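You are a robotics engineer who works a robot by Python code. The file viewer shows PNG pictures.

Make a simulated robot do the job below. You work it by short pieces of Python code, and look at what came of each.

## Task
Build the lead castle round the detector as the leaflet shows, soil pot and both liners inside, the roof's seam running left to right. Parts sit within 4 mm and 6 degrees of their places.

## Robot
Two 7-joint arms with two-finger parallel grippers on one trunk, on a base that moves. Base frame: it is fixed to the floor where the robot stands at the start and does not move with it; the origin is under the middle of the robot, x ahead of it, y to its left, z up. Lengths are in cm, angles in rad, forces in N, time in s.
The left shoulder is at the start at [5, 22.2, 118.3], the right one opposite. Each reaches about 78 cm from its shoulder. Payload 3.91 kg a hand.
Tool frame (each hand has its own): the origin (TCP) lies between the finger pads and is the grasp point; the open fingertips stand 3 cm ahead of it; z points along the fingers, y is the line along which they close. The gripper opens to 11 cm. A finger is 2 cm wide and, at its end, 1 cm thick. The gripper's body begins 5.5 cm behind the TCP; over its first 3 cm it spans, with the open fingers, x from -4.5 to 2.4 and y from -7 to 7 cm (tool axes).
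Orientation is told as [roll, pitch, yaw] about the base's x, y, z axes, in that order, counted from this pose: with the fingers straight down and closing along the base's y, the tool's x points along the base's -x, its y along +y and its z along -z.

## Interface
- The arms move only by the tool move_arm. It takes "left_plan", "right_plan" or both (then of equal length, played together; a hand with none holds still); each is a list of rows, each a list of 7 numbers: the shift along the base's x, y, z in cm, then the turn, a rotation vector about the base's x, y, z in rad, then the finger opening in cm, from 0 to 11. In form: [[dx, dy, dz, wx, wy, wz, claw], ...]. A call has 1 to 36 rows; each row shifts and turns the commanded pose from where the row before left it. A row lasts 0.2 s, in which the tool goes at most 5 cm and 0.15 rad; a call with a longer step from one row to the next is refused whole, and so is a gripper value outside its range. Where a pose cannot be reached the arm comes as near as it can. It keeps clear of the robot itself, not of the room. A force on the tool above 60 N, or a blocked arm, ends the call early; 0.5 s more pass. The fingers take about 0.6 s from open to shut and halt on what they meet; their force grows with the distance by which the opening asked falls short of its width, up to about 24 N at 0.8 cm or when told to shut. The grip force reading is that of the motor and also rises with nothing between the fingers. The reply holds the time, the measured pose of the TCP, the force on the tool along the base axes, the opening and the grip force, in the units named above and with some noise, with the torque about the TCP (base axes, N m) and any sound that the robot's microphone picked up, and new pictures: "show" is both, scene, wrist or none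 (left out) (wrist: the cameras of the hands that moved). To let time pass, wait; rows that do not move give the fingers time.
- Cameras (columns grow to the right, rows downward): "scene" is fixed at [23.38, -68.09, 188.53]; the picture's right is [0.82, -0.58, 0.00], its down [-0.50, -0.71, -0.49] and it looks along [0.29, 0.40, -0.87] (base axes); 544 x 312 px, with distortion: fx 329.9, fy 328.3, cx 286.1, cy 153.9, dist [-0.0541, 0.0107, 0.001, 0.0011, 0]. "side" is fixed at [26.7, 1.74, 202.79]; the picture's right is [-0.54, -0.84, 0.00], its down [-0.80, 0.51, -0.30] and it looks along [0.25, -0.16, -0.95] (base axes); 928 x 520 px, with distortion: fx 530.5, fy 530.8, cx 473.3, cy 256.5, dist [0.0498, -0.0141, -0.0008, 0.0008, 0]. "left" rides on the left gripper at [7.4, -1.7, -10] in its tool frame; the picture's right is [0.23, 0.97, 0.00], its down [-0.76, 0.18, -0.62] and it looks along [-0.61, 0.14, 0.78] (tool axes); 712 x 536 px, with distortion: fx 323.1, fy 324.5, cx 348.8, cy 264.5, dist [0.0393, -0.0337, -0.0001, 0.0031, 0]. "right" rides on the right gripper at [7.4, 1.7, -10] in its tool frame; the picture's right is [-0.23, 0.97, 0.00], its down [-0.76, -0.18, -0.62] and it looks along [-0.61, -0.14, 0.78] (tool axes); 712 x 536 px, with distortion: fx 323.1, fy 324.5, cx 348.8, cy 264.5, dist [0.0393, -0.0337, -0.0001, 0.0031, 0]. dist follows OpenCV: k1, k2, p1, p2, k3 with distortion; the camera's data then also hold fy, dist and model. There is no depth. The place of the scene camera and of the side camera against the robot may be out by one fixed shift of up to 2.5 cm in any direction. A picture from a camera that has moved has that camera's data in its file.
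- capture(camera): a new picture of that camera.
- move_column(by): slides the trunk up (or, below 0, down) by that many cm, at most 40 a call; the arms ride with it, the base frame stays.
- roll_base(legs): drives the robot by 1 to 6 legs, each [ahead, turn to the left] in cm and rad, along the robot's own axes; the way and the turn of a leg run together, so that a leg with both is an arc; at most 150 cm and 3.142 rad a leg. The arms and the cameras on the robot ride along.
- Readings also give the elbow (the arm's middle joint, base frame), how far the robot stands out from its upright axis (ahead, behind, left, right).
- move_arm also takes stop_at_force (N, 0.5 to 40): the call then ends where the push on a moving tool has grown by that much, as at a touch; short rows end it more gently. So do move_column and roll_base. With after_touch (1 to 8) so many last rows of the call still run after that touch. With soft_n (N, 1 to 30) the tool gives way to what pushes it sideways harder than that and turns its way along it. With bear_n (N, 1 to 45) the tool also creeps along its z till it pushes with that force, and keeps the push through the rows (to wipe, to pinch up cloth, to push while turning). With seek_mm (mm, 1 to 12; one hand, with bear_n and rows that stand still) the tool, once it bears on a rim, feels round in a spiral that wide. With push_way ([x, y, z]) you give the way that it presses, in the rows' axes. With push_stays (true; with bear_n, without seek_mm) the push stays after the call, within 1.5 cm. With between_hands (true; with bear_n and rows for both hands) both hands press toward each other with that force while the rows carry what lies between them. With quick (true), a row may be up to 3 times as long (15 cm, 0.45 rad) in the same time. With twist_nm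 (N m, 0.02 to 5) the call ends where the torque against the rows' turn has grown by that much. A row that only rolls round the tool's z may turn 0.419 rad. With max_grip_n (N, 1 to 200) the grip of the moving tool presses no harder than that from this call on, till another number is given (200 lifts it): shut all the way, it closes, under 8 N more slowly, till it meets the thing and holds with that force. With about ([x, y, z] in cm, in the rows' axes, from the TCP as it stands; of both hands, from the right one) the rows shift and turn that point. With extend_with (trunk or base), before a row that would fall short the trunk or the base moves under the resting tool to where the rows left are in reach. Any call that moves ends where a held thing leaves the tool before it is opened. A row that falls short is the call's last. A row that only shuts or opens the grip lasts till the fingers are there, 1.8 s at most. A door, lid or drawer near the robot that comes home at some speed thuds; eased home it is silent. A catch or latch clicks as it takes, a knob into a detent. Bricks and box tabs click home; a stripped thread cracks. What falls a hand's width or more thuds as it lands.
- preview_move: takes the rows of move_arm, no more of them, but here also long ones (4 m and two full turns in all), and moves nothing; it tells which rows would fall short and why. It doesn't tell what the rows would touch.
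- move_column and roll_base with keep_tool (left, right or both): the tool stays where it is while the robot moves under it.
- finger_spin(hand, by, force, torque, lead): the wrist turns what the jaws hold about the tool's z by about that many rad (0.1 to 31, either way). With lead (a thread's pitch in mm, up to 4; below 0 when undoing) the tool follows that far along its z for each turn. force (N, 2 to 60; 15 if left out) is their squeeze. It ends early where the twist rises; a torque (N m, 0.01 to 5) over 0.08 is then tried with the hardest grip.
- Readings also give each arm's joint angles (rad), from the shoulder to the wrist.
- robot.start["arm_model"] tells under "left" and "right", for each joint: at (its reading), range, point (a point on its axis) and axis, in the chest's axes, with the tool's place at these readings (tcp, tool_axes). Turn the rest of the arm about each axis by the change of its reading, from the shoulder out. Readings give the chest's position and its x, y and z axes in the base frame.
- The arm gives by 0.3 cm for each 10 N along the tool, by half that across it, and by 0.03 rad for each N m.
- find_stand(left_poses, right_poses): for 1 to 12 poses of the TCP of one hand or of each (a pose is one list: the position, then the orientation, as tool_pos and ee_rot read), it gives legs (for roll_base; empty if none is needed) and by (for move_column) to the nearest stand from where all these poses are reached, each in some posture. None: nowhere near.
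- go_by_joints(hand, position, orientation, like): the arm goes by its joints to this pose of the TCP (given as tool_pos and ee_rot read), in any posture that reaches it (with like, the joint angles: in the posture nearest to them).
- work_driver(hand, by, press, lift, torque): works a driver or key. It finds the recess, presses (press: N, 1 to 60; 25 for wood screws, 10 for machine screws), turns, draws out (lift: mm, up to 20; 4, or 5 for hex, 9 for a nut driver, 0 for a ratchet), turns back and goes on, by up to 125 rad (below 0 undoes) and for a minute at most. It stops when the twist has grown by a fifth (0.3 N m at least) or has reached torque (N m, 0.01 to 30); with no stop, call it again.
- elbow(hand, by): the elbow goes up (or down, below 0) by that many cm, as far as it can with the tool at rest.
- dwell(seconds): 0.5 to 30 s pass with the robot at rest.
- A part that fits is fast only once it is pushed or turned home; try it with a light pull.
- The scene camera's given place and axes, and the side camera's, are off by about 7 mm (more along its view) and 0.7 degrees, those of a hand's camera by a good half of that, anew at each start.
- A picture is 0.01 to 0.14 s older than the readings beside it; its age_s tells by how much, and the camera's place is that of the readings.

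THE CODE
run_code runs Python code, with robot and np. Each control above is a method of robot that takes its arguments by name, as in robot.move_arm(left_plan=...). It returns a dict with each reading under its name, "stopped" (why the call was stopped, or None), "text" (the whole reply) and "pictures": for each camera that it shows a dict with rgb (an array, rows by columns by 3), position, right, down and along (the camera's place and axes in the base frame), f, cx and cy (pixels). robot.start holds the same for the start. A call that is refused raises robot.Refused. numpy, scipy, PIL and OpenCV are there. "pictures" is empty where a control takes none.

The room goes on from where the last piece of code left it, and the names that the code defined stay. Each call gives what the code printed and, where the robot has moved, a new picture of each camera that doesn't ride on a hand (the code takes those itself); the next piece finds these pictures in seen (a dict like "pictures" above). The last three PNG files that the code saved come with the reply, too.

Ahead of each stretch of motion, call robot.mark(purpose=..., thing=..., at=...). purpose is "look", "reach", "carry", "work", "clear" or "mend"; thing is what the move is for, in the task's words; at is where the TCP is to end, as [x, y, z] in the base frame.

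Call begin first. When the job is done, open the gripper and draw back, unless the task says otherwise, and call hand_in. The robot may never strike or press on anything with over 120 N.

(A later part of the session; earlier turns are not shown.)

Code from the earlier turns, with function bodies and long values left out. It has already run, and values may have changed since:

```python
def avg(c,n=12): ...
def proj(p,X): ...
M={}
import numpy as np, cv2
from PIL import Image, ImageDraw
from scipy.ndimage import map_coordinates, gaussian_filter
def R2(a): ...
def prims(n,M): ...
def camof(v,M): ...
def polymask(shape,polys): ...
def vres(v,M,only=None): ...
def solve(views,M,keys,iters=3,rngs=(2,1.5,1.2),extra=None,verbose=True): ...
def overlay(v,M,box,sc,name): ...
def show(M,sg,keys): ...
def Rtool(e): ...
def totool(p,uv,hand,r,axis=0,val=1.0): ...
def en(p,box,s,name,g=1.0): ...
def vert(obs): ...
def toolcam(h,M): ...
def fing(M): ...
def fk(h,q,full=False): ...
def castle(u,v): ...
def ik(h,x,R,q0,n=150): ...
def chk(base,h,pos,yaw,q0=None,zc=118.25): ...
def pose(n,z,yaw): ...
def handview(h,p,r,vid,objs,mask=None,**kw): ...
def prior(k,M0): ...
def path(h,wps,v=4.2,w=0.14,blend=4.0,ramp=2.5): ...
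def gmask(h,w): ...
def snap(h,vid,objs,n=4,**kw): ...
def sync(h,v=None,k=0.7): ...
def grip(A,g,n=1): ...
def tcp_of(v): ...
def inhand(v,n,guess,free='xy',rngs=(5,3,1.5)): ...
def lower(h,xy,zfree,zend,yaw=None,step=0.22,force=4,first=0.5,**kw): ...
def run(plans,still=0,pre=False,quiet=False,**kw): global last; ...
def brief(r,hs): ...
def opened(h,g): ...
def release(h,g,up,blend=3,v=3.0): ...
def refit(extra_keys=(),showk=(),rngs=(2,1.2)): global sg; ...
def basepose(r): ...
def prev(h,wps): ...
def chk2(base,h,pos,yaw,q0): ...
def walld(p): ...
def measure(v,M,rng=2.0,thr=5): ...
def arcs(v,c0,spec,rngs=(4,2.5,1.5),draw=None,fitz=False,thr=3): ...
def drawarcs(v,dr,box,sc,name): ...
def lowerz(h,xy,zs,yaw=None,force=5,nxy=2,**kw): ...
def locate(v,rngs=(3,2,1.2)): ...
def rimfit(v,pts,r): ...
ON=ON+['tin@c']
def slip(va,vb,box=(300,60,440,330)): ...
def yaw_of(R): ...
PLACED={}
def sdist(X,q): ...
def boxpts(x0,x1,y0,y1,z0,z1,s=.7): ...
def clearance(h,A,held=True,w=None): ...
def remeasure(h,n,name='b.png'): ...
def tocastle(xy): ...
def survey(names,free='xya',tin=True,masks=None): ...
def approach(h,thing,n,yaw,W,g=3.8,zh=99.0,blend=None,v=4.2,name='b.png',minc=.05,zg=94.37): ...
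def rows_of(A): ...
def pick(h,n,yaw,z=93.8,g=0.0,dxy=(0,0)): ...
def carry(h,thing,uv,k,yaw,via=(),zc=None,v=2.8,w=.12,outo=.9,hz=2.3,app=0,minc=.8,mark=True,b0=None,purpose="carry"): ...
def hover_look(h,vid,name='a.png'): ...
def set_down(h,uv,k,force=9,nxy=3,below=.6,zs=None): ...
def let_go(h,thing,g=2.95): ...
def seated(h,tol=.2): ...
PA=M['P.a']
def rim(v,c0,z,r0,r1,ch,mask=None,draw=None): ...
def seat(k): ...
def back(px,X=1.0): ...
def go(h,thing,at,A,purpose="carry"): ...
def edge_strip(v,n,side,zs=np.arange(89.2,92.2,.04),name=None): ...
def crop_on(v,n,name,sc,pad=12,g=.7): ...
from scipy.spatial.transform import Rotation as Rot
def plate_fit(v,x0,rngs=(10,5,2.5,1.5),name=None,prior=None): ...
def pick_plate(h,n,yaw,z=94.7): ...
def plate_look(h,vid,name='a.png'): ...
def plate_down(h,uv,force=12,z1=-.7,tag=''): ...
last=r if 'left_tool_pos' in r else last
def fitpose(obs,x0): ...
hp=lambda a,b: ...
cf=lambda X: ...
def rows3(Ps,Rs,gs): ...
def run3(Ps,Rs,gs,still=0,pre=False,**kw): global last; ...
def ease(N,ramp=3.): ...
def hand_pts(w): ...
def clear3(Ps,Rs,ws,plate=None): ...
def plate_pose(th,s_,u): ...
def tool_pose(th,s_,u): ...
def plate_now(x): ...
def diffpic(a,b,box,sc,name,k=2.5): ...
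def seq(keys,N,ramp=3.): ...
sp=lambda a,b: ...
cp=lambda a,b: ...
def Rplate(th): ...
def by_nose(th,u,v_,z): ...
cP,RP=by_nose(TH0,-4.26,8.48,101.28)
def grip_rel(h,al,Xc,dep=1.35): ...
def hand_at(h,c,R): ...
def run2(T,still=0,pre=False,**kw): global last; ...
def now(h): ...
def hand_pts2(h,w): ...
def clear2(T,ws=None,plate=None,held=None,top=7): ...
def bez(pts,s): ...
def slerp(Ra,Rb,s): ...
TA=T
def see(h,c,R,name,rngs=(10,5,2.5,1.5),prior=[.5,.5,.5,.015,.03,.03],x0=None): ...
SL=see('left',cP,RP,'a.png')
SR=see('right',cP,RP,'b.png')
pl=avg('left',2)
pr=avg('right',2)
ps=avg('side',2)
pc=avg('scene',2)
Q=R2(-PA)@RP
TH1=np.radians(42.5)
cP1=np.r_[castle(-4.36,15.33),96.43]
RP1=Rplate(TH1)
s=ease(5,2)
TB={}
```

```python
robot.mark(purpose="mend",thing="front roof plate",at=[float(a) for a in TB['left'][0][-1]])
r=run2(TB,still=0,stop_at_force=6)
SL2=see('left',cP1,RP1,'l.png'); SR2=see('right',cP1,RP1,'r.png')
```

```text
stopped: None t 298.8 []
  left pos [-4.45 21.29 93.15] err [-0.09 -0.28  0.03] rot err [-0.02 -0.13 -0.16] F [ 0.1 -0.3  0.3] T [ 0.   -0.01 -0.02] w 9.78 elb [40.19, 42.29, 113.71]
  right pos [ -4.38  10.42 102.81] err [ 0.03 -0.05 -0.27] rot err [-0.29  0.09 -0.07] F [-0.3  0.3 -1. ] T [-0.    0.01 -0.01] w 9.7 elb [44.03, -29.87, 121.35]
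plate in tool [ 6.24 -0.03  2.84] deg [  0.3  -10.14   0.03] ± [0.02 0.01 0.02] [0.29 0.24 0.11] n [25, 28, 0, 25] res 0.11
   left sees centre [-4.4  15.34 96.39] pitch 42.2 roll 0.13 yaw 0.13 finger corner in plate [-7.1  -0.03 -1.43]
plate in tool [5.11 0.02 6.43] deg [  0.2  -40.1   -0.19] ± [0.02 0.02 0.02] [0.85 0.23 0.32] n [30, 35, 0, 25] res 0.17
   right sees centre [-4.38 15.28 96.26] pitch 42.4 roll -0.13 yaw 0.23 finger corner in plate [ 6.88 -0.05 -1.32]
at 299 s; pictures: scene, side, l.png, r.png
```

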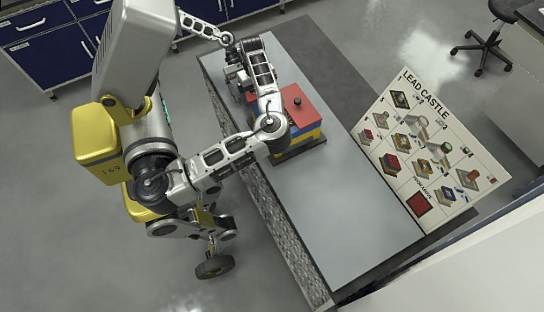

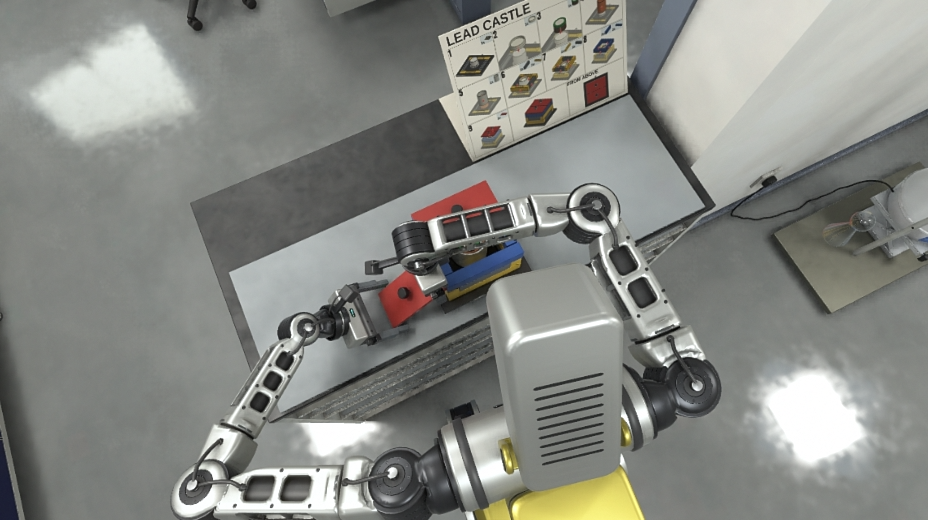

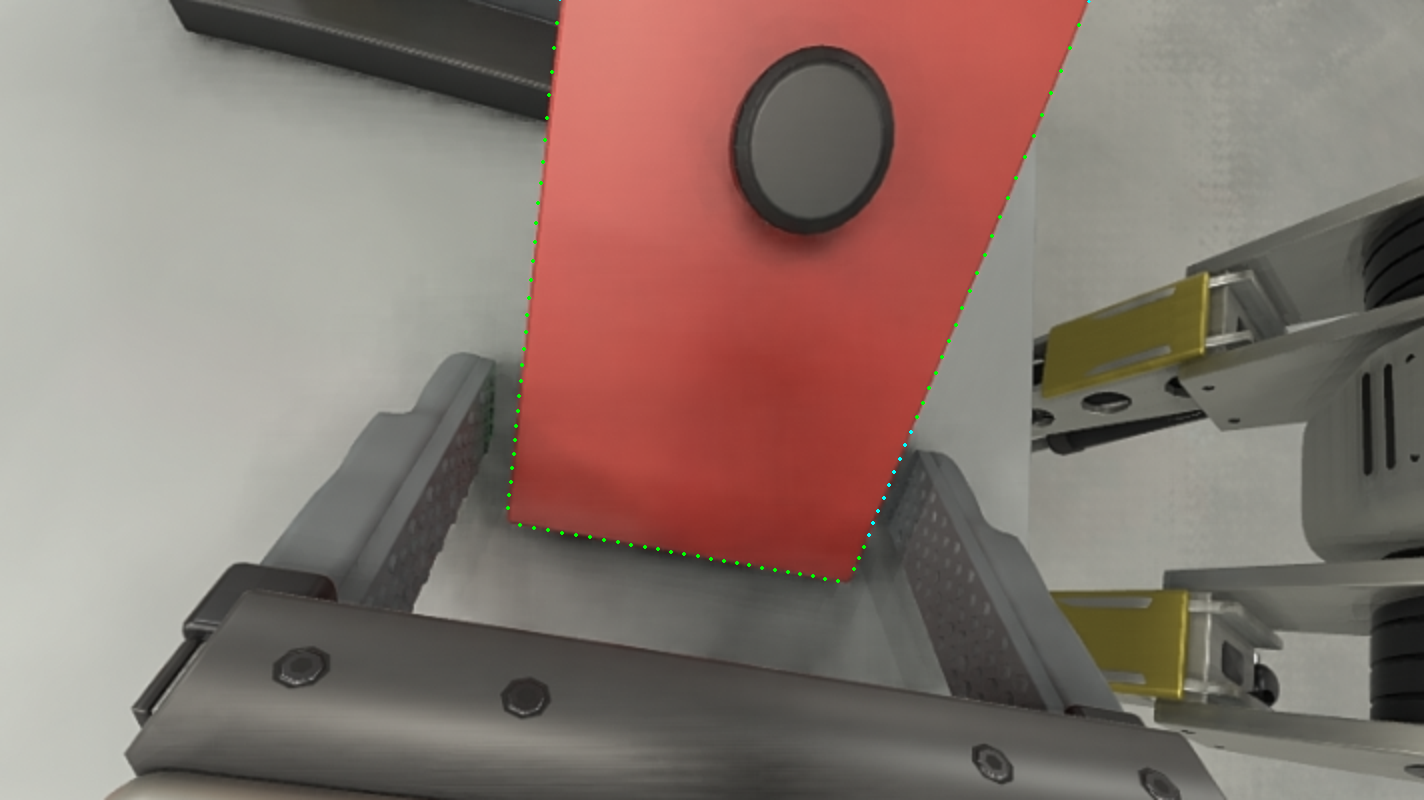

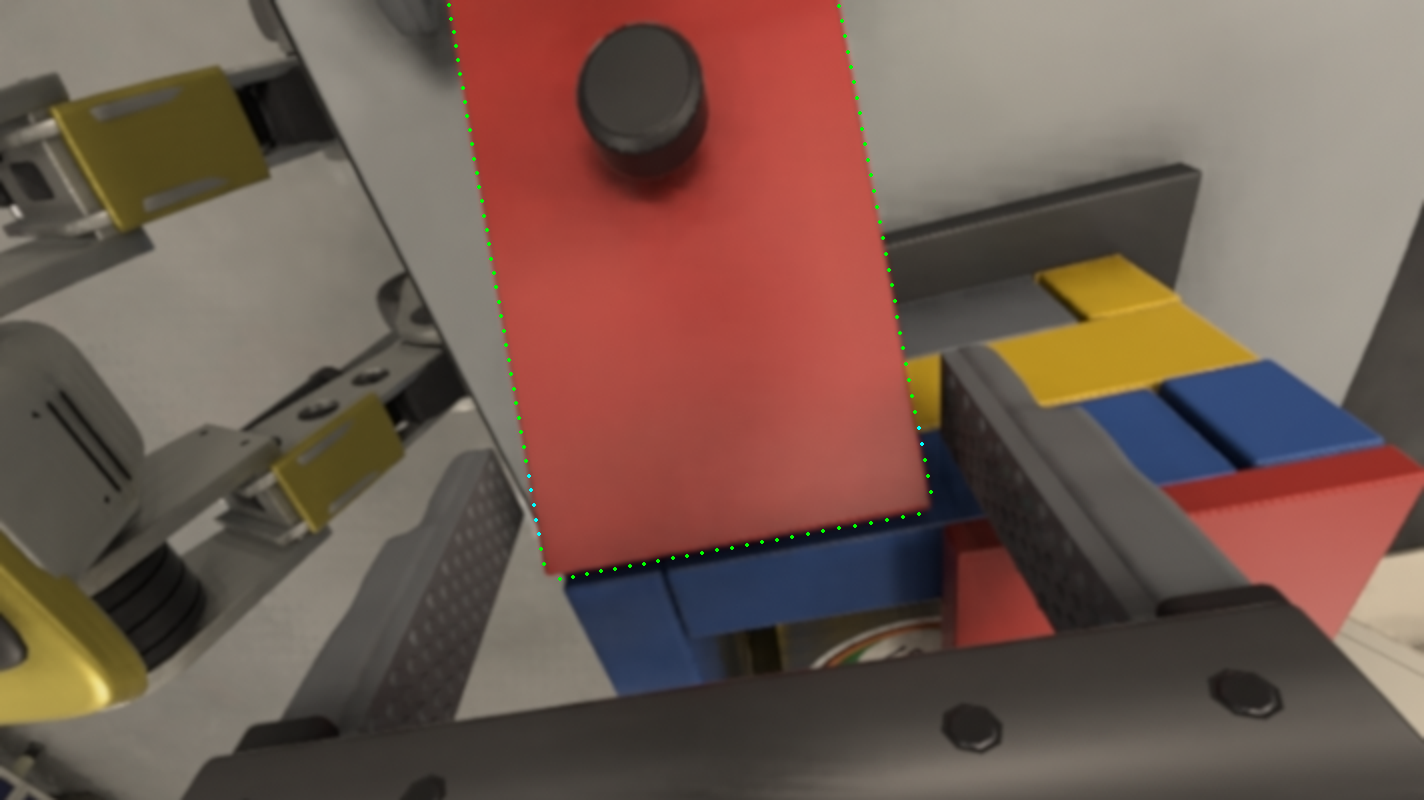

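```python
GC={h:(RP1.T@(TB[h][0][-1]-cP1),RP1.T@TB[h][1][-1]) for h in TB}      # commanded hand poses in the plate frame
nb=cf(cP1+RP1@[8.5,0,-1]); K0=np.array([TH1,*tocastle(cP1+RP1@[8.5,0,-1]),(cP1+RP1@[8.5,0,-1])[2]]); print('start key',K0)
def rigid(Ks,g=0.,dl=None,dr=None):
    """Ks: rows of (th,u,v_nose,z_nose); dl/dr: extra shift of a hand in the plate frame, spread over the move"""
    PL=[by_nose(*k) for k in Ks]; T={}; n=len(Ks); w=np.linspace(0,1,n)
    for h,d in(('left',dl),('right',dr)):
        d=np.zeros(3) if d is None else np.array(d,float)
        T[h]=(np.array([c+R@(GC[h][0]+a*d) for (c,R),a in zip(PL,w)]),[R@GC[h][1] for c,R in PL],np.full(n,g))
    return T,PL
def loads(R):
    out={}
    for h in('left','right'):
        F=np.array(last.get(h+'_mean force',last[h+'_ft_force'])); out[h]=R.T@F
        print('  ',h,'F in plate',(R.T@F).round(1),'|F|',np.linalg.norm(F).round(1),'T in plate',(R.T@np.array(last[h+'_torque'])).round(2),'grip',last[h+'_grasp_force'],last[h+'_grip_width'])
    return out
T,PL=rigid([K0,K0]); 
r=run2(T,still=2,max_grip_n=200); loads(RP1)
```

```text
start key [  0.74  -4.36   8.39 101.44]
stopped: None t 299.8 []
  left pos [-4.44 21.31 93.14] err [-0.08 -0.27  0.02] rot err [ 0.16  0.1  -0.16] F [-0.2  0.2 -0. ] T [-0.05 -0.02 -0.01] w 8.4 elb [39.6, 42.32, 113.49]
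  right pos [ -4.37  10.42 102.8 ] err [ 0.04 -0.04 -0.28] rot err [-0.29  0.09 -0.07] F [ 0.1 -0.1  0.3] T [-0.01 -0.01  0.  ] w 8.37 elb [44.03, -29.87, 121.35]
   left F in plate [-0.2 -0.2  0.1] |F| 0.3 T in plate [ 0.   -0.05 -0.02] grip 24.0 8.4
   right F in plate [0.3 0.1 0.2] |F| 0.3 T in plate [ 0.01 -0.01 -0.01] grip 24.0 8.37
at 300 s; pictures: scene, side
```

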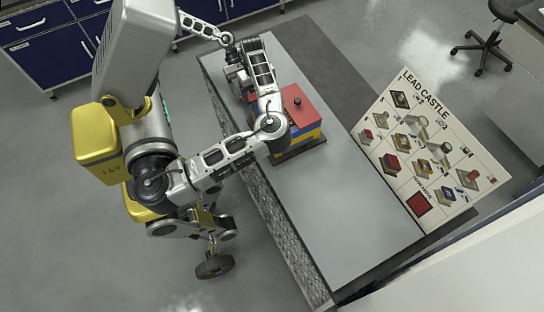

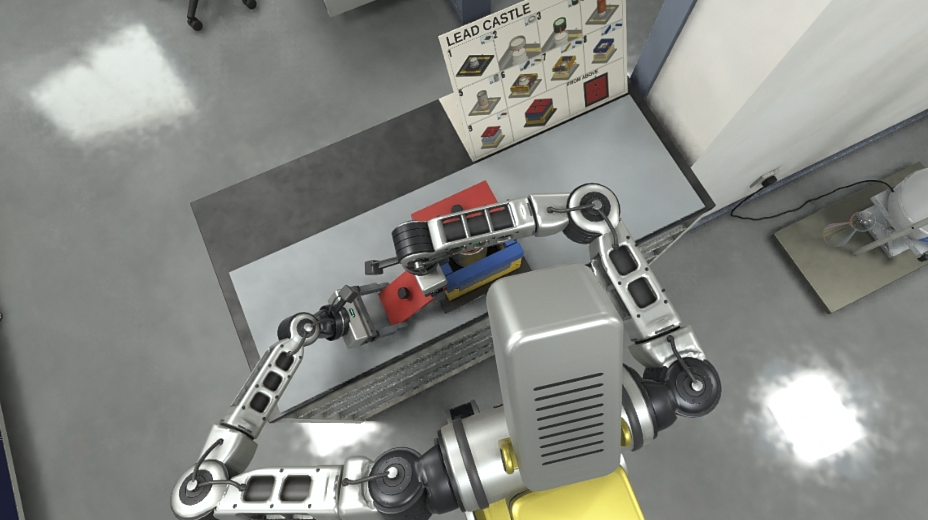

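```python
K1=np.array([TH1-.04,-4.38,8.95,102.25]); s=ease(6,2)
T1,PL=rigid(K0+s[:,None]*(K1-K0))
robot.mark(purpose="mend",thing="front roof plate",at=[float(a) for a in T1['left'][0][-1]])
r=run2(T1,still=3); loads(PL[-1][1])
SL3=see('left',*PL[-1],'l.png',x0=SL2[1]); SR3=see('right',*PL[-1],'r.png',x0=SR2[1]); print('planned centre',cf(PL[-1][0]),np.degrees(K1[0]))
```

```text
stopped: None t 301.7 []
  left pos [-4.37 22.26 94.19] err [ 0.01 -0.2  -0.28] rot err [-0.03 -0.07 -0.36] F [ 0.4  0.2 -9.6] T [0.14 0.01 0.02] w 8.4 elb [39.4, 42.63, 114.91]
  right pos [ -4.31  10.93 103.64] err [ 0.12 -0.03 -0.34] rot err [ 0.23 -0.08 -0.07] F [ -0.1   0.  -10.4] T [-0.02  0.04  0.04] w 8.37 elb [44.41, -30.34, 121.69]
   left F in plate [-6.3  0.4 -7.2] |F| 9.6 T in plate [0.01 0.14 0.02] grip 24.4 8.4
   right F in plate [-6.7 -0.1 -7.9] |F| 10.4 T in plate [-0.   -0.02  0.05] grip 23.8 8.37
plate in tool [ 6.2  -0.01  2.84] deg [-0.12 -9.83 -0.24] ± [0.03 0.01 0.01] [0.32 0.35 0.17] n [23, 16, 0, 25] res 0.06
   left sees centre [-4.32 16.23 97.16] pitch 40.3 roll -0.57 yaw 0.07 finger corner in plate [-7.06  0.02 -1.38]
plate in tool [5.14 0.01 6.41] deg [  0.15 -39.67  -0.06] ± [0.02 0.02 0.02] [0.85 0.33 0.33] n [21, 29, 0, 25] res 0.13
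   right sees centre [-4.36 16.1  97.16] pitch 39.9 roll -0.33 yaw 0.09 finger corner in plate [ 6.91 -0.02 -1.3 ]
planned centre [-4.38 16.09 97.53] 40.20816881947671
at 302 s; pictures: scene, side, l.png, r.png
```

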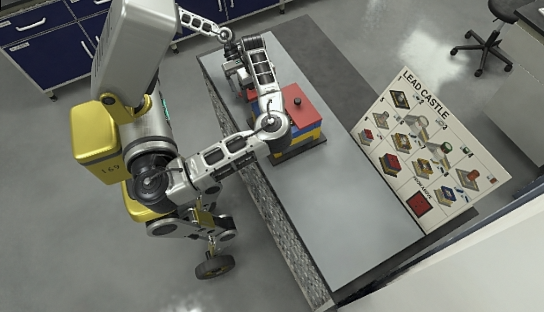

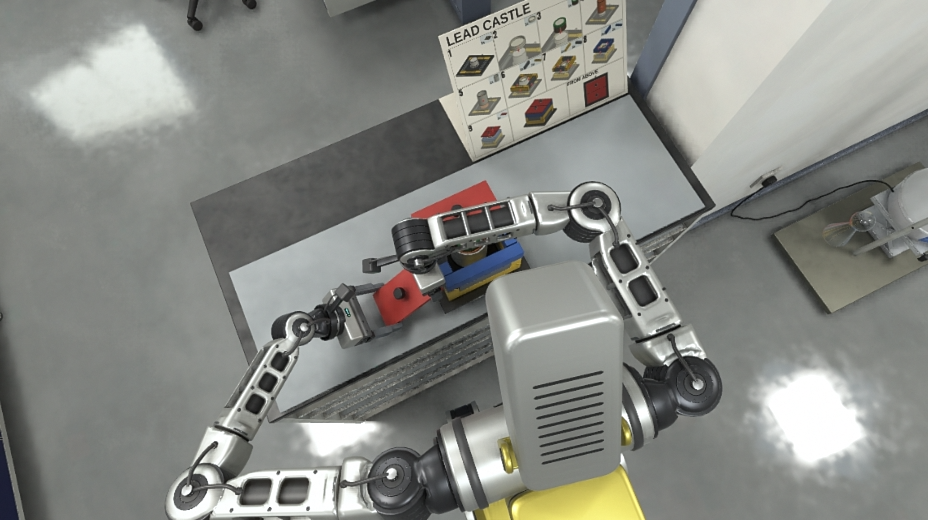

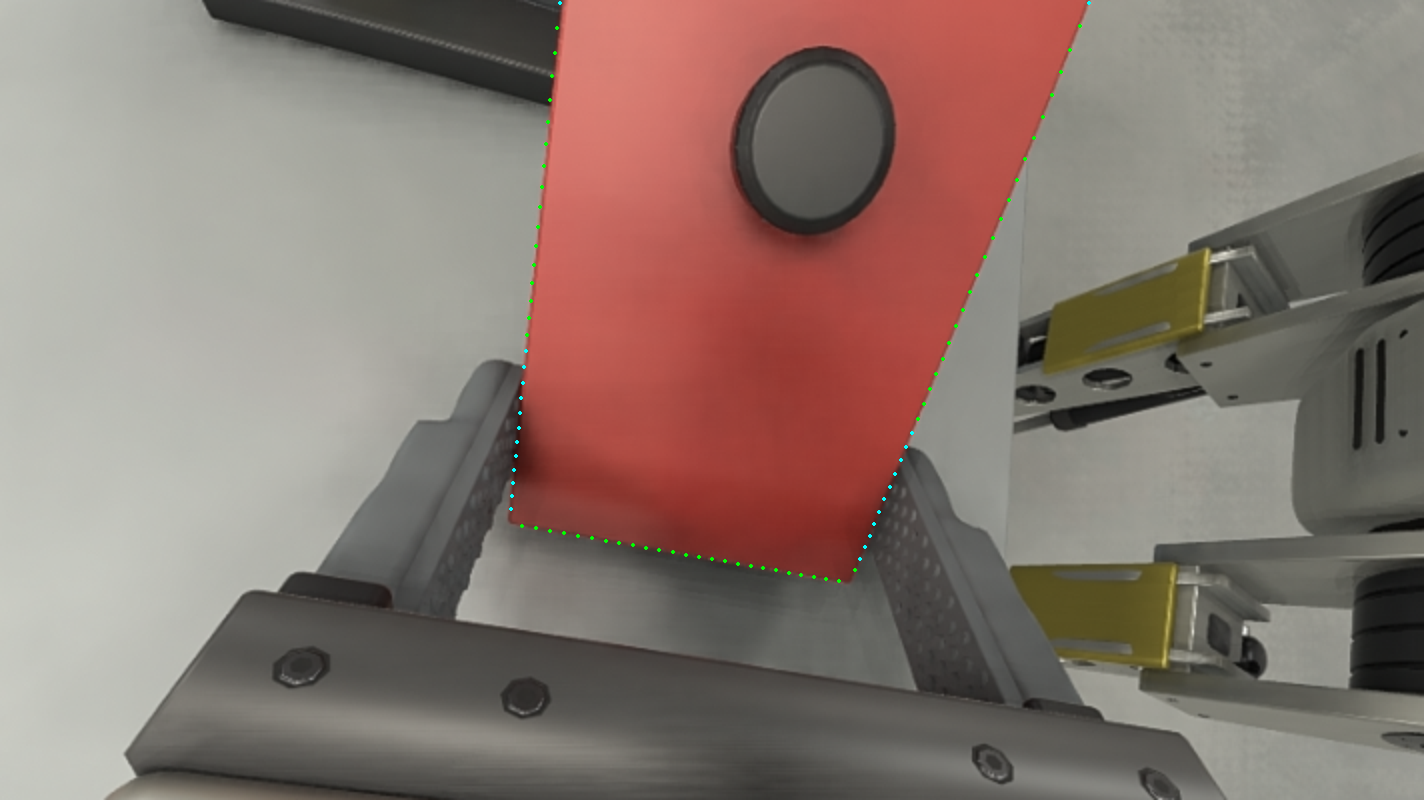

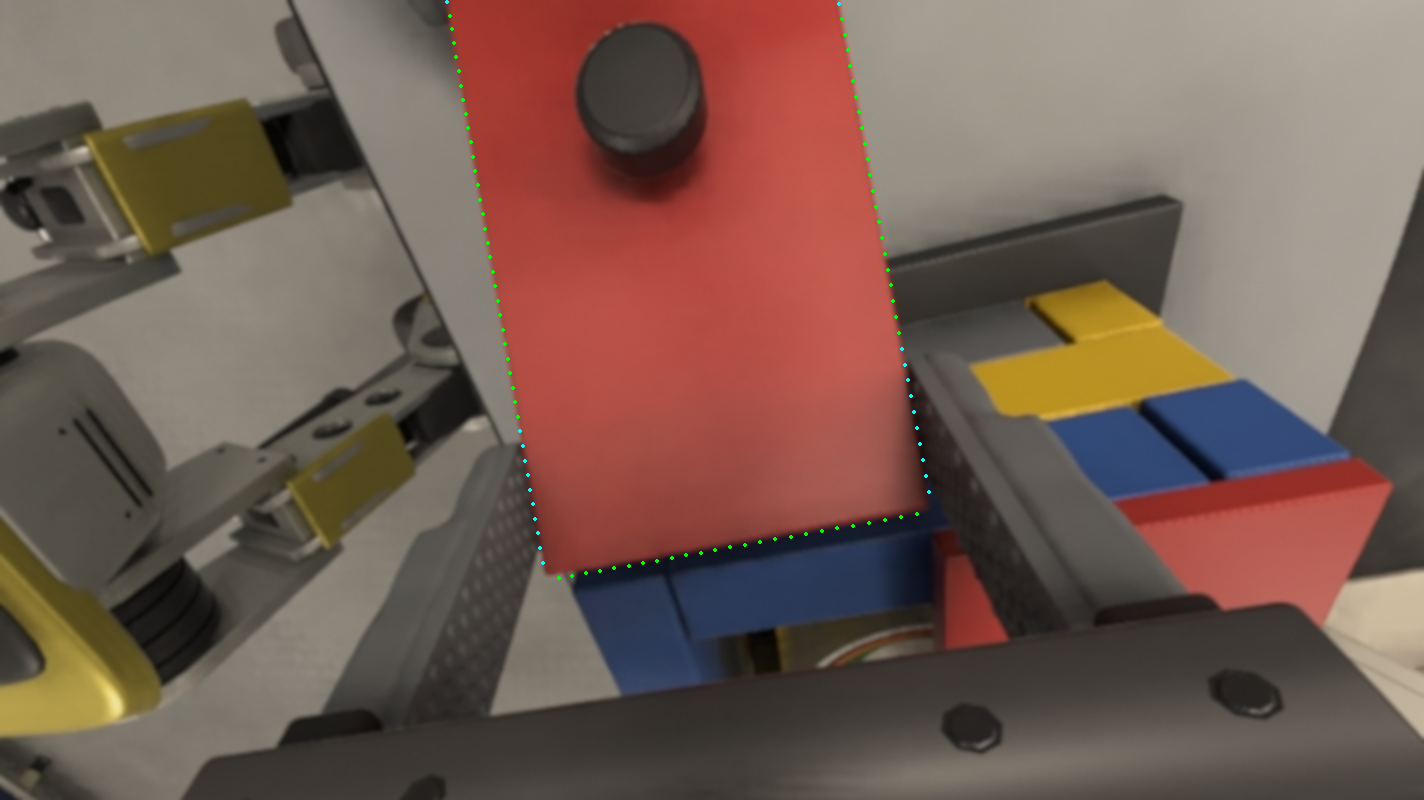

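```python
K2=np.array([0,-5.62,8.2,103.65]); s=ease(20,5)
Ks=bez([K1,[K1[0]*.7,-4.6,9.5,103.2],[K1[0]*.25,-5.4,9.6,103.65],K2],s)
T2,PL=rigid(Ks)
sag=np.array([0,0,-.35])
clear2({h:(T2[h][0]+sag,T2[h][1],T2[h][2]) for h in T2},ws={h:[8.4]*len(s) for h in T2},held=[(c+sag,R) for c,R in PL])
t=run2(T2,pre=True)
print([np.linalg.norm(np.diff(T2[h][0],axis=0),axis=1).max().round(2) for h in T2])
```

```text
clearance [('plate', 'B3@c', 0.5, 0), ('plate', 'B2@c', 0.52, 0), ('plate', 'R2@c', 0.56, 0), ('plate', 'table', 0.93, 0), ('rfing', 'R2@c', 1.24, 20), ('lfing', 'table', 1.43, 0), ('rfing', 'B3@c', 1.49, 0)]
20 rows: every row is in reach
[np.float64(0.89), np.float64(0.29)]
at 302 s; pictures: scene, side
```

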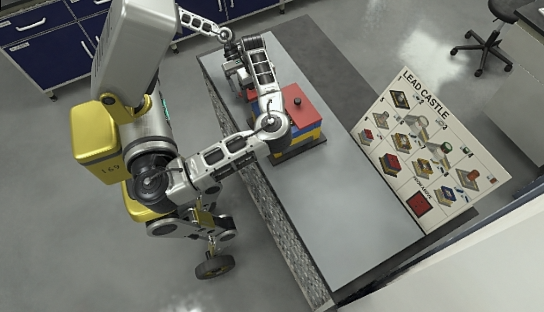

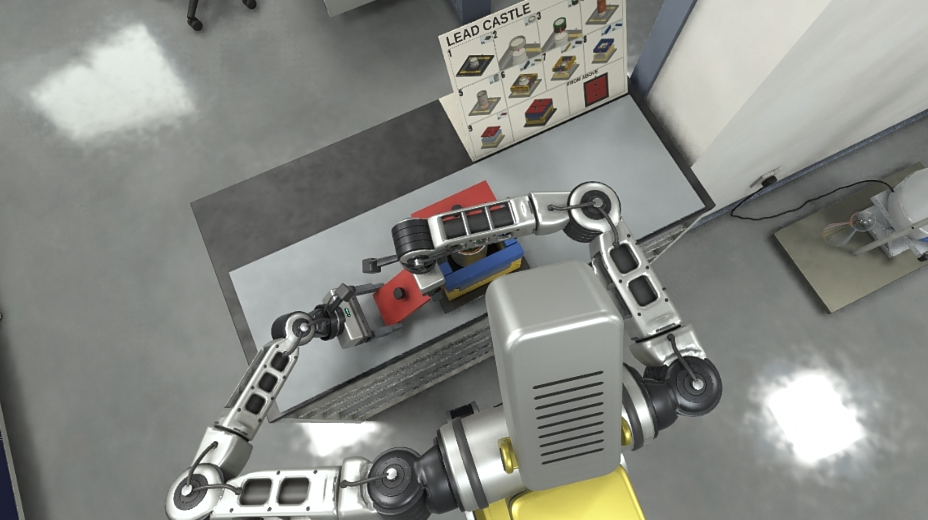

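```python
robot.mark(purpose="mend",thing="front roof plate",at=[float(a) for a in T2['left'][0][-1]])
r=run2(T2,still=2); loads(PL[-1][1])
SL4=see('left',*PL[-1],'l.png',x0=SL3[1]); SR4=see('right',*PL[-1],'r.png',x0=SR3[1]); print('planned centre',cf(PL[-1][0]))
```

```text
stopped: None t 306.5 []
  left pos [ -5.59  23.28 106.31] err [ 0.03 -0.26 -0.12] rot err [-0.32  0.08  0.19] F [ -1.2  -1.8 -11.8] T [ 0.07  0.02 -0.04] w 8.4 elb [45.1, 38.41, 119.98]
  right pos [ -5.56   8.69 105.89] err [ 0.11  0.08 -0.37] rot err [ 0.08 -0.12  0.38] F [ 1.   2.1 -7.9] T [ 0.1   0.01 -0.15] w 8.37 elb [39.35, -42.62, 114.18]
   left F in plate [  1.8  -1.2 -11.8] |F| 12.0 T in plate [-0.02  0.07 -0.04] grip 23.9 8.4
   right F in plate [-2.1  1.  -7.9] |F| 8.2 T in plate [-0.01  0.1  -0.15] grip 24.0 8.37
plate in tool [6.17 0.02 3.04] deg [  0.28 -11.17  -0.02] ± [0.03 0.01 0.02] [0.31 0.3  0.13] n [24, 18, 0, 25] res 0.09
   left sees centre [ -5.66  16.76 104.42] pitch -1.0 roll -0.13 yaw -0.22 finger corner in plate [-7.04  0.02 -1.36]
plate in tool [5.18 0.02 6.43] deg [  0.13 -38.63   0.04] ± [0.02 0.02 0.02] [0.84 0.28 0.31] n [21, 29, 0, 25] res 0.12
   right sees centre [ -5.53  16.83 104.36] pitch -1.5 roll -0.3 yaw -0.12 finger corner in plate [ 6.96 -0.02 -1.18]
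planned centre [ -5.62  16.7  104.65]
at 307 s; pictures: scene, side, l.png, r.png
```

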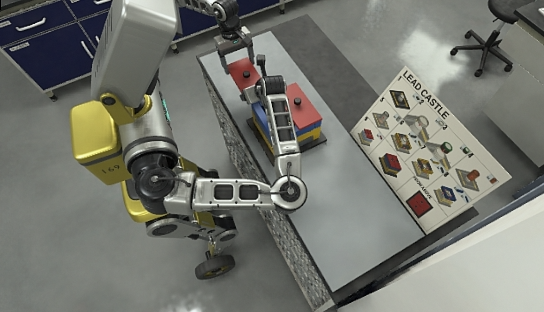

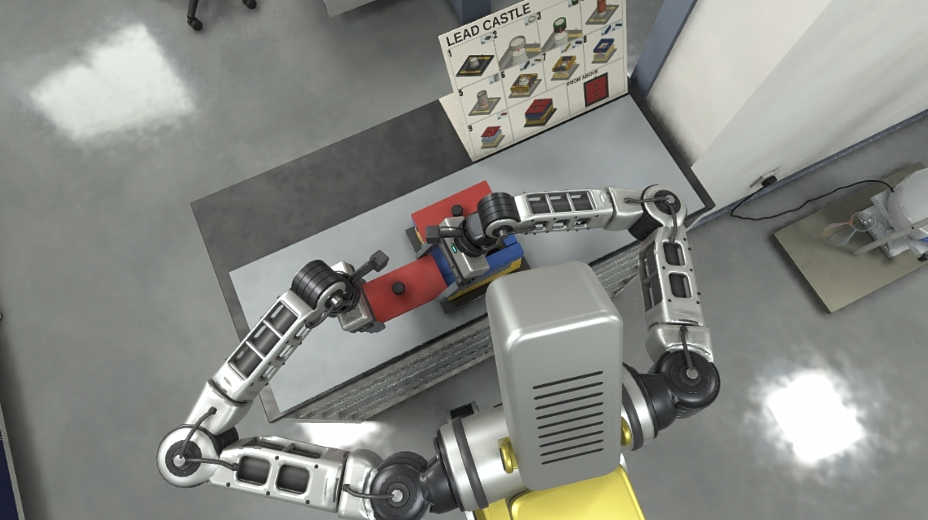

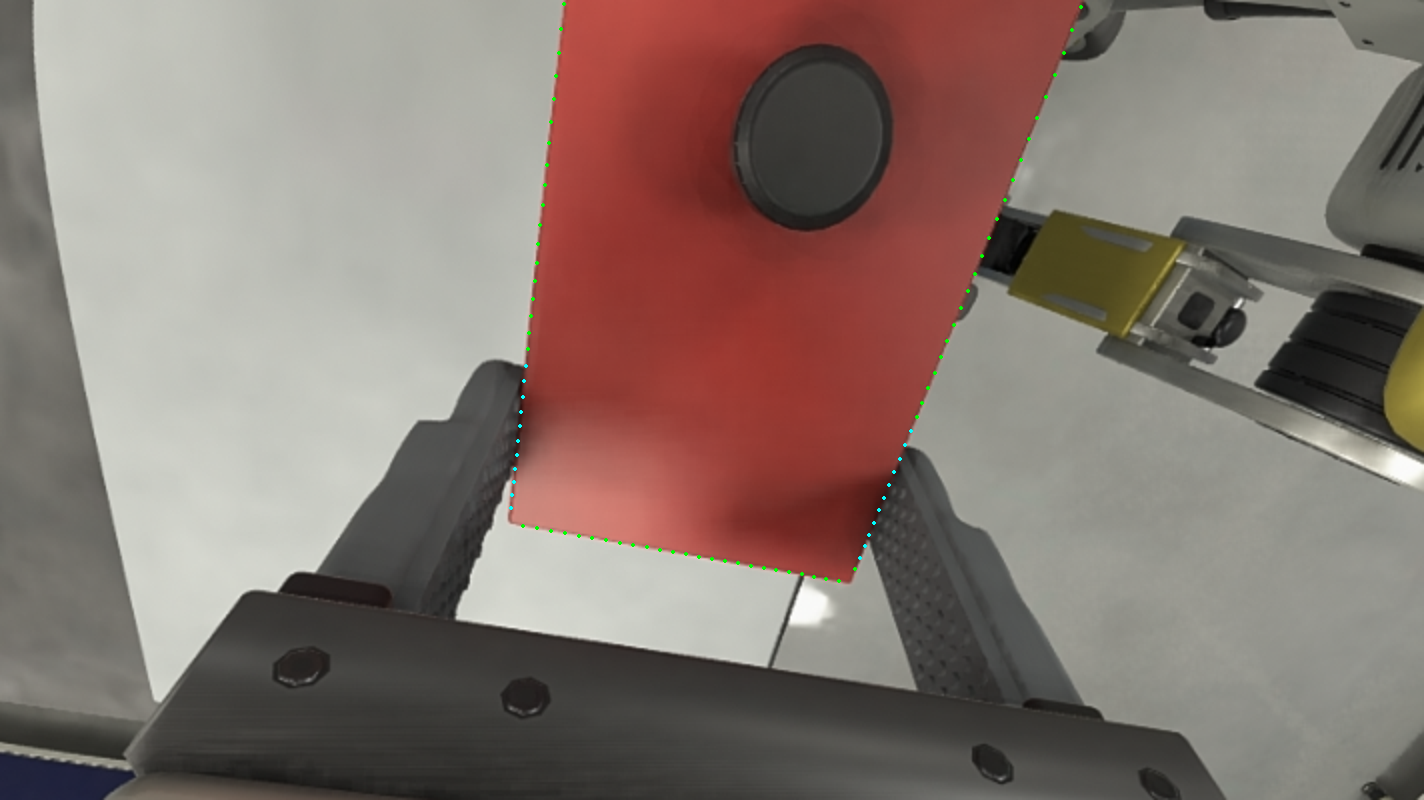

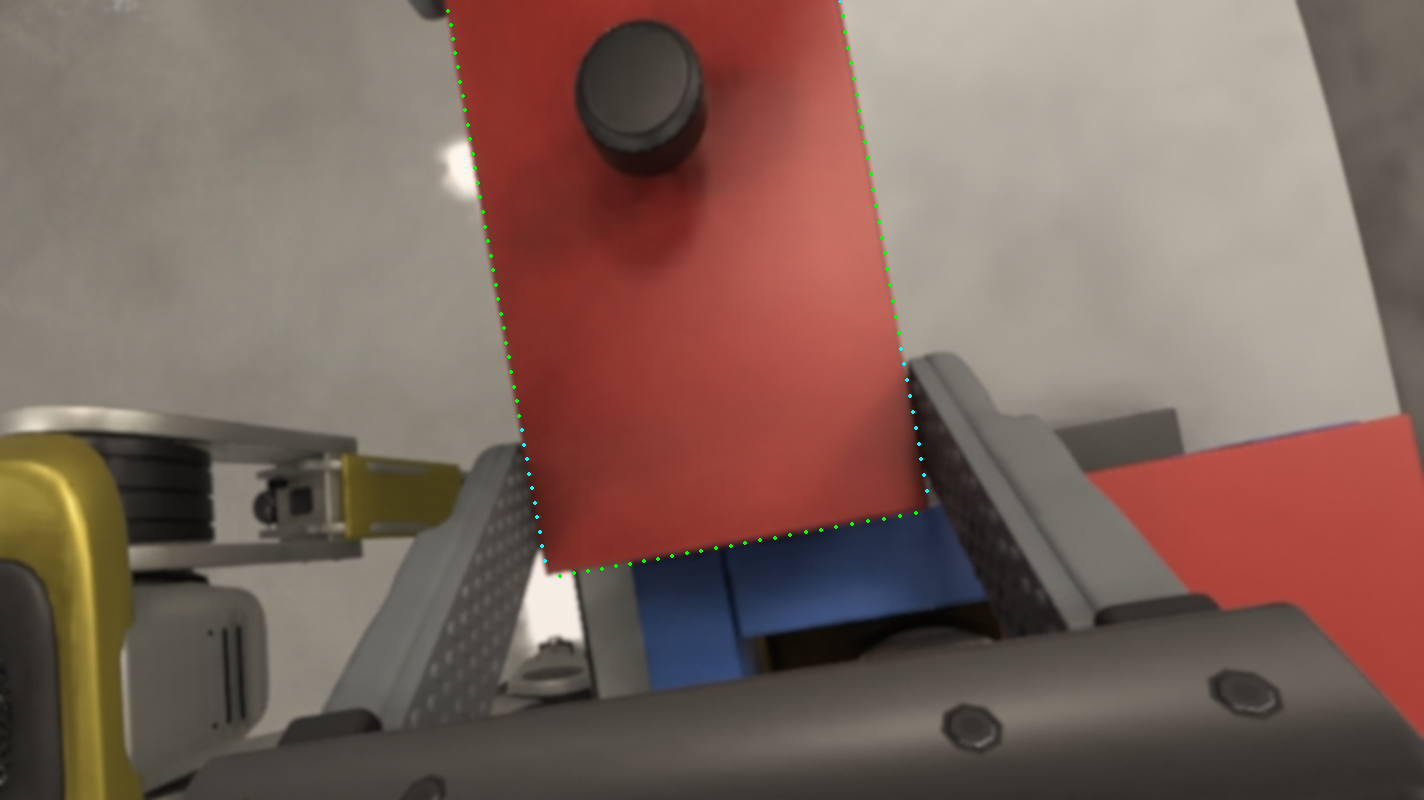

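```python
K3=np.array([0,-5.62,-8.55,103.5]); s=ease(22,6)
Ks=bez([K2,[0,-5.62,3,103.7],[0,-5.62,-7,103.7],K3],s)
T3,PL=rigid(Ks,dr=[-.05,0,.25])
clear2({h:(T3[h][0]+sag,T3[h][1],T3[h][2]) for h in T3},ws={h:[8.4]*len(s) for h in T3},held=[(c+sag,R) for c,R in PL])
t=run2(T3,pre=True)
print([np.linalg.norm(np.diff(T3[h][0],axis=0),axis=1).max().round(2) for h in T3])
if 'every row is in reach' in t:
    robot.mark(purpose="carry",thing="front roof plate",at=[float(a) for a in T3['left'][0][-1]])
    r=run2(T3,still=2); GC['right']=(GC['right'][0]+[-.05,0,.25],GC['right'][1]); loads(PL[-1][1])
    SL5=see('left',*PL[-1],'l.png',x0=SL4[1]); SR5=see('right',*PL[-1],'r.png',x0=SR4[1]); print('planned centre',cf(PL[-1][0]))
```

```text
clearance [('lfing', 'R2@c', 0.52, 20), ('rfing', 'R2@c', 0.62, 4), ('plate', 'B3@c', 0.98, 22), ('plate', 'B4@c', 0.99, 22), ('plate', 'B2@c', 1.0, 20), ('lfing', 'B2@c', 1.03, 22), ('rfing', 'B2@c', 1.26, 4)]
22 rows: every row is in reach
[np.float64(1.25), np.float64(1.25)]
stopped: None t 311.4 []
  left pos [ -5.53   6.69 106.33] err [ 0.09 -0.09  0.05] rot err [-0.23  0.43 -0.32] F [ 1.3 -2.3 -8.3] T [-0.09 -0.    0.14] w 8.4 elb [53.8, 24.15, 121.21]
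  right pos [ -5.46  -8.06 106.01] err [ 0.21  0.02 -0.35] rot err [ 0.28 -0.7  -0.05] F [ -1.8   2.7 -11.4] T [-0.26  0.02  0.01] w 8.37 elb [28.89, -52.24, 113.95]
   left F in plate [ 2.3  1.3 -8.3] |F| 8.7 T in plate [ 0.   -0.09  0.14] grip 24.1 8.4
   right F in plate [ -2.7  -1.8 -11.4] |F| 11.9 T in plate [-0.02 -0.26  0.01] grip 24.0 8.37
plate in tool [6.29 0.02 2.97] deg [  1.08 -11.71   0.45] ± [0.03 0.01 0.02] [0.36 0.36 0.17] n [23, 16, 0, 25] res 0.11
   left sees centre [ -5.54  -0.01 104.59] pitch -1.3 roll 0.75 yaw -0.3 finger corner in plate [-7.13 -0.05 -1.51]
plate in tool [5.23 0.05 6.39] deg [  0.04 -38.93   0.51] ± [0.02 0.02 0.02] [0.86 0.5  0.35] n [16, 30, 0, 25] res 0.27
   right sees centre [ -5.47   0.06 104.45] pitch -0.4 roll -0.35 yaw -0.15 finger corner in plate [ 6.98  0.01 -1.27]
planned centre [ -5.62  -0.05 104.5 ]
at 311 s; pictures: scene, side, l.png, r.png
```

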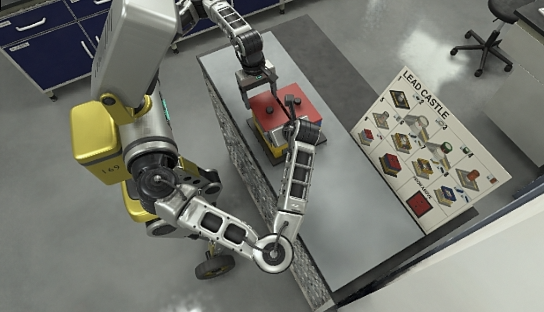

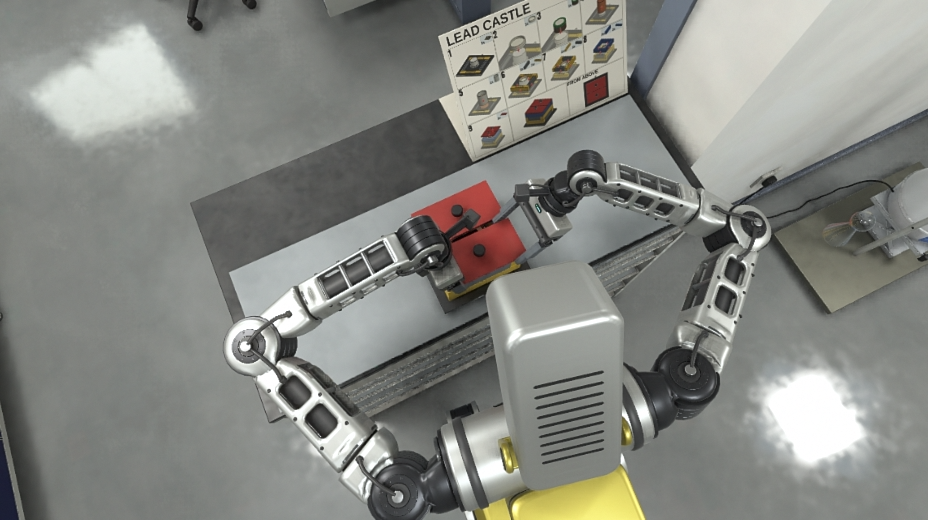

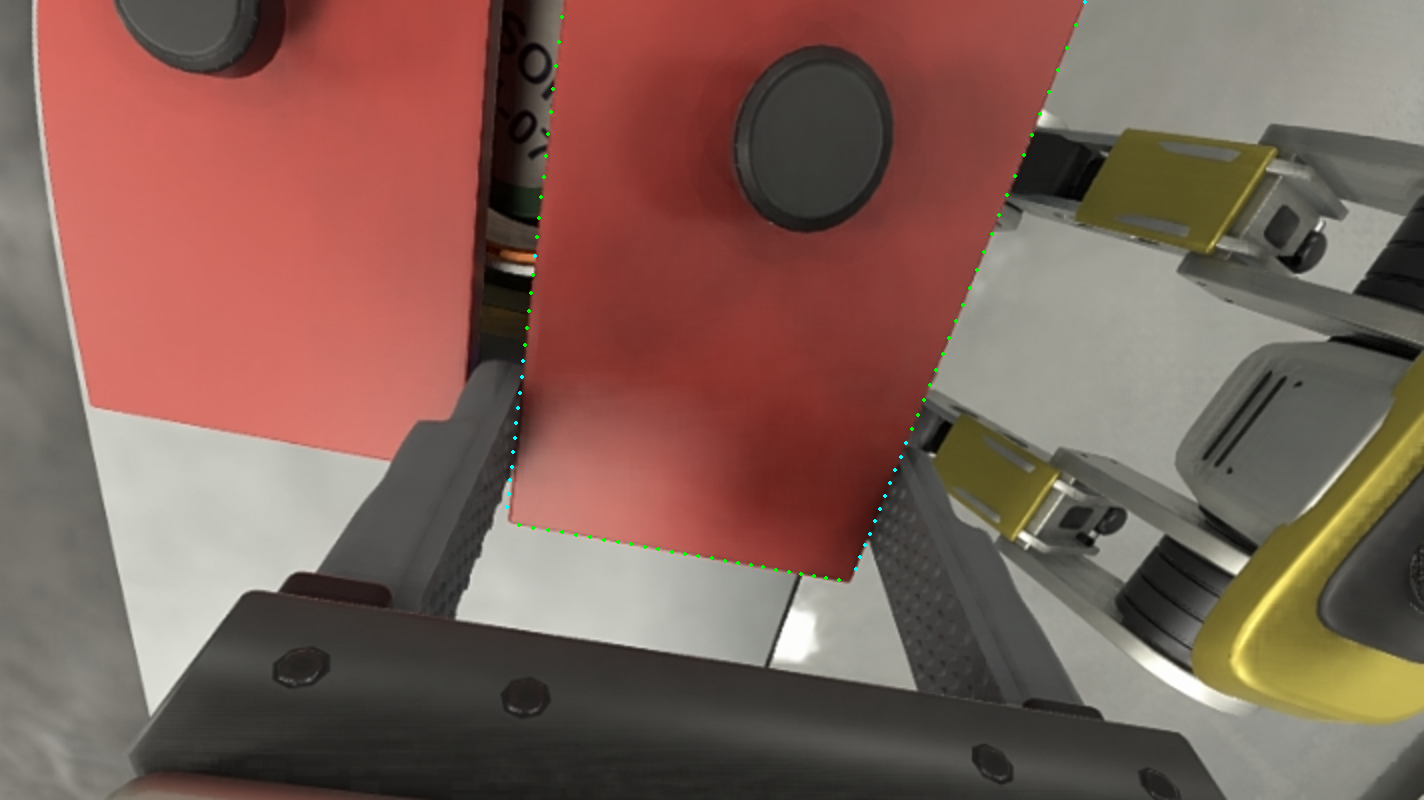

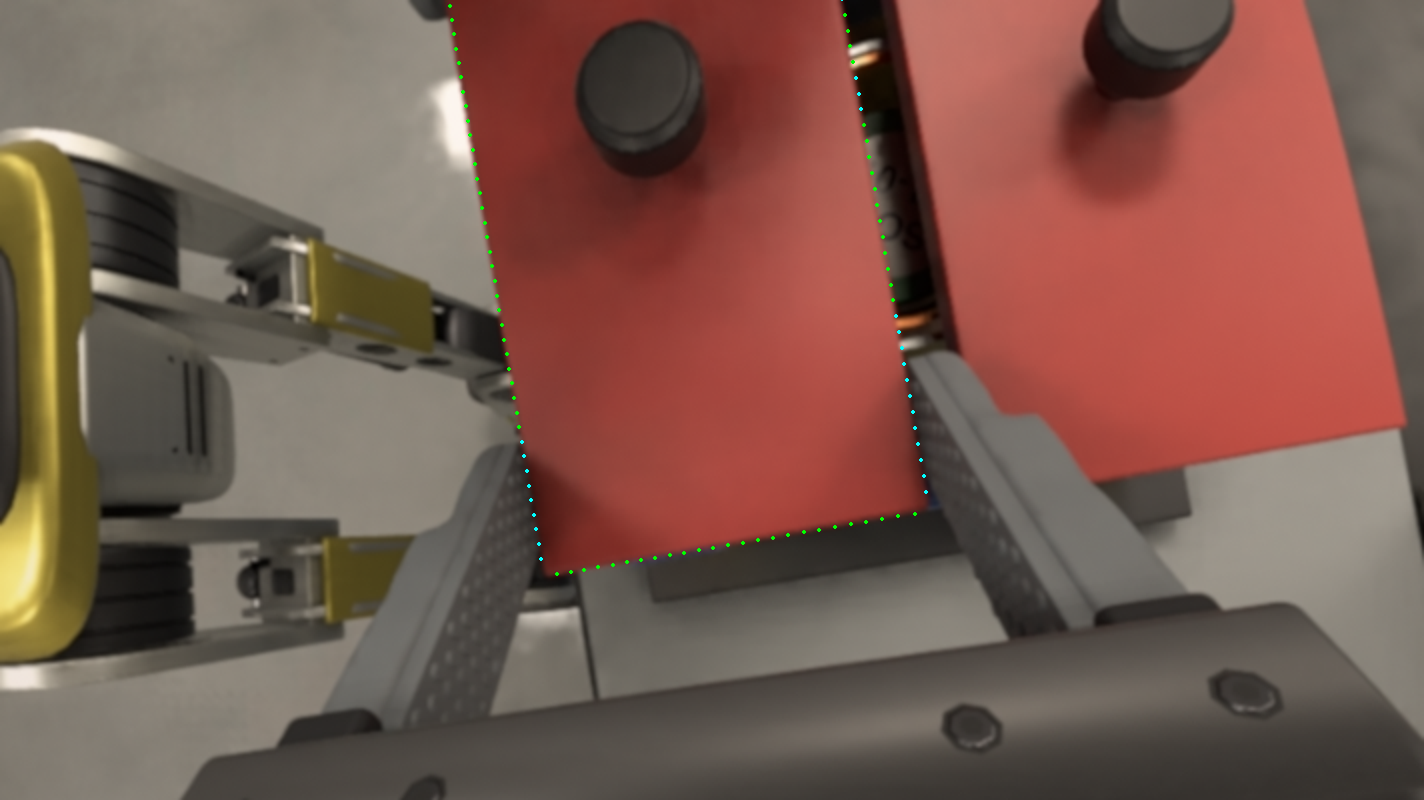

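```python
def edge_pts(v,A,B,nout,n=30,rng=5,thr=.3):
    """red silhouette edge near the world segment A-B; returns the points cast back on the plane z of the segment"""
    cam=camof(v,M); im=gaussian_filter(v['p']['f32'],(.6,.6,0)); red=(im[...,0]-im[...,1])/(im.sum(-1)/3+20)
    P=A+np.linspace(0,1,n)[:,None]*(B-A); ds=np.arange(-.45,.451,.01); X=P[:,None]+ds[None,:,None]*nout; uv=proj(cam,X.reshape(-1,3)).reshape(n,-1,2)
    I=map_coordinates(red,[uv[...,1],uv[...,0]],order=1); ii=np.clip(uv.round().astype(int),0,[711,535])
    ok=~v['mask'][ii[...,1],ii[...,0]].any(1)&(uv>1).all((1,2))&(uv[...,0]<710).all(1)
    a=I[:,:10].mean(1); b=I[:,-10:].mean(1); ok&=(a-b)>thr; e=ds[0]-.005+np.clip((I-b[:,None])/(a-b+1e-9)[:,None],0,1).sum(1)*.01
    return e[ok],np.linspace(0,1,n)[ok]
W3=lambda u,v_,z:np.r_[castle(u,v_),z]; U=R2(PA)@[1,0,0]; V=R2(PA)@[0,1,0]
zt=M['R2@c.z']+1.4; print('R2 model',tocastle([M['R2@c.x'],M['R2@c.y']]),zt,np.degrees(M['R2@c.a']-PA))
for h,S,sg in(('left',SL5,1),('right',SR5,-1)):
    v=S[0]; print(h,'camera',cf(camof(v,M)['position']))
    e,t=edge_pts(v,W3(1,8.5*sg,zt),W3(8.2,8.5*sg,zt),V*sg); print('  R2 end v',np.round(sg*(8.5+np.median(e)),3),len(e),np.polyfit(t,e,1).round(3))
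    e,t=edge_pts(v,W3(8.55,-8,zt),W3(8.55,8,zt),U); print('  R2 far edge u',np.round(8.55+np.median(e),3),len(e))
    for z in(104.35,104.5,104.65):
        e,t=edge_pts(v,W3(-9,8.5*sg,z),W3(-2,8.5*sg,z),V*sg); e2,t2=edge_pts(v,W3(-9.7,-6,z),W3(-9.7,6,z),-U); e3,t3=edge_pts(v,W3(-1.3,-6,z),W3(-1.3,6,z),U)
        print('  at top z',z,'R1 end v',np.round(sg*(8.5+np.median(e)),3),'front edge u',np.round(-9.7-np.median(e2),3),'seam edge u',np.round(-1.3+np.median(e3),3),len(e),len(e2),len(e3))
```

```text
R2 model [4.35 0.01] 102.83000000000001 -89.9112662084601
left camera [ -3.36   0.85 117.94]
  R2 end v 8.48 23 [ 0.01 -0.03]
  R2 far edge u 8.52 14
  at top z 104.35 R1 end v 8.718 front edge u -9.825 seam edge u -1.315 30 18 13
  at top z 104.5 R1 end v 8.635 front edge u -9.755 seam edge u -1.338 30 18 13
  at top z 104.65 R1 end v 8.551 front edge u -9.683 seam edge u -1.359 30 18 13
right camera [ -4.07  -8.33 118.2 ]
  R2 end v -8.404 21 [-0.1  -0.02]
  R2 far edge u 8.552 15
  at top z 104.35 R1 end v -8.428 front edge u -9.71 seam edge u -1.259 30 23 14
  at top z 104.5 R1 end v -8.427 front edge u -9.647 seam edge u -1.287 30 23 13
  at top z 104.65 R1 end v -8.428 front edge u -9.587 seam edge u -1.307 30 23 9
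at 311 s; pictures: none, as the robot has not moved
```

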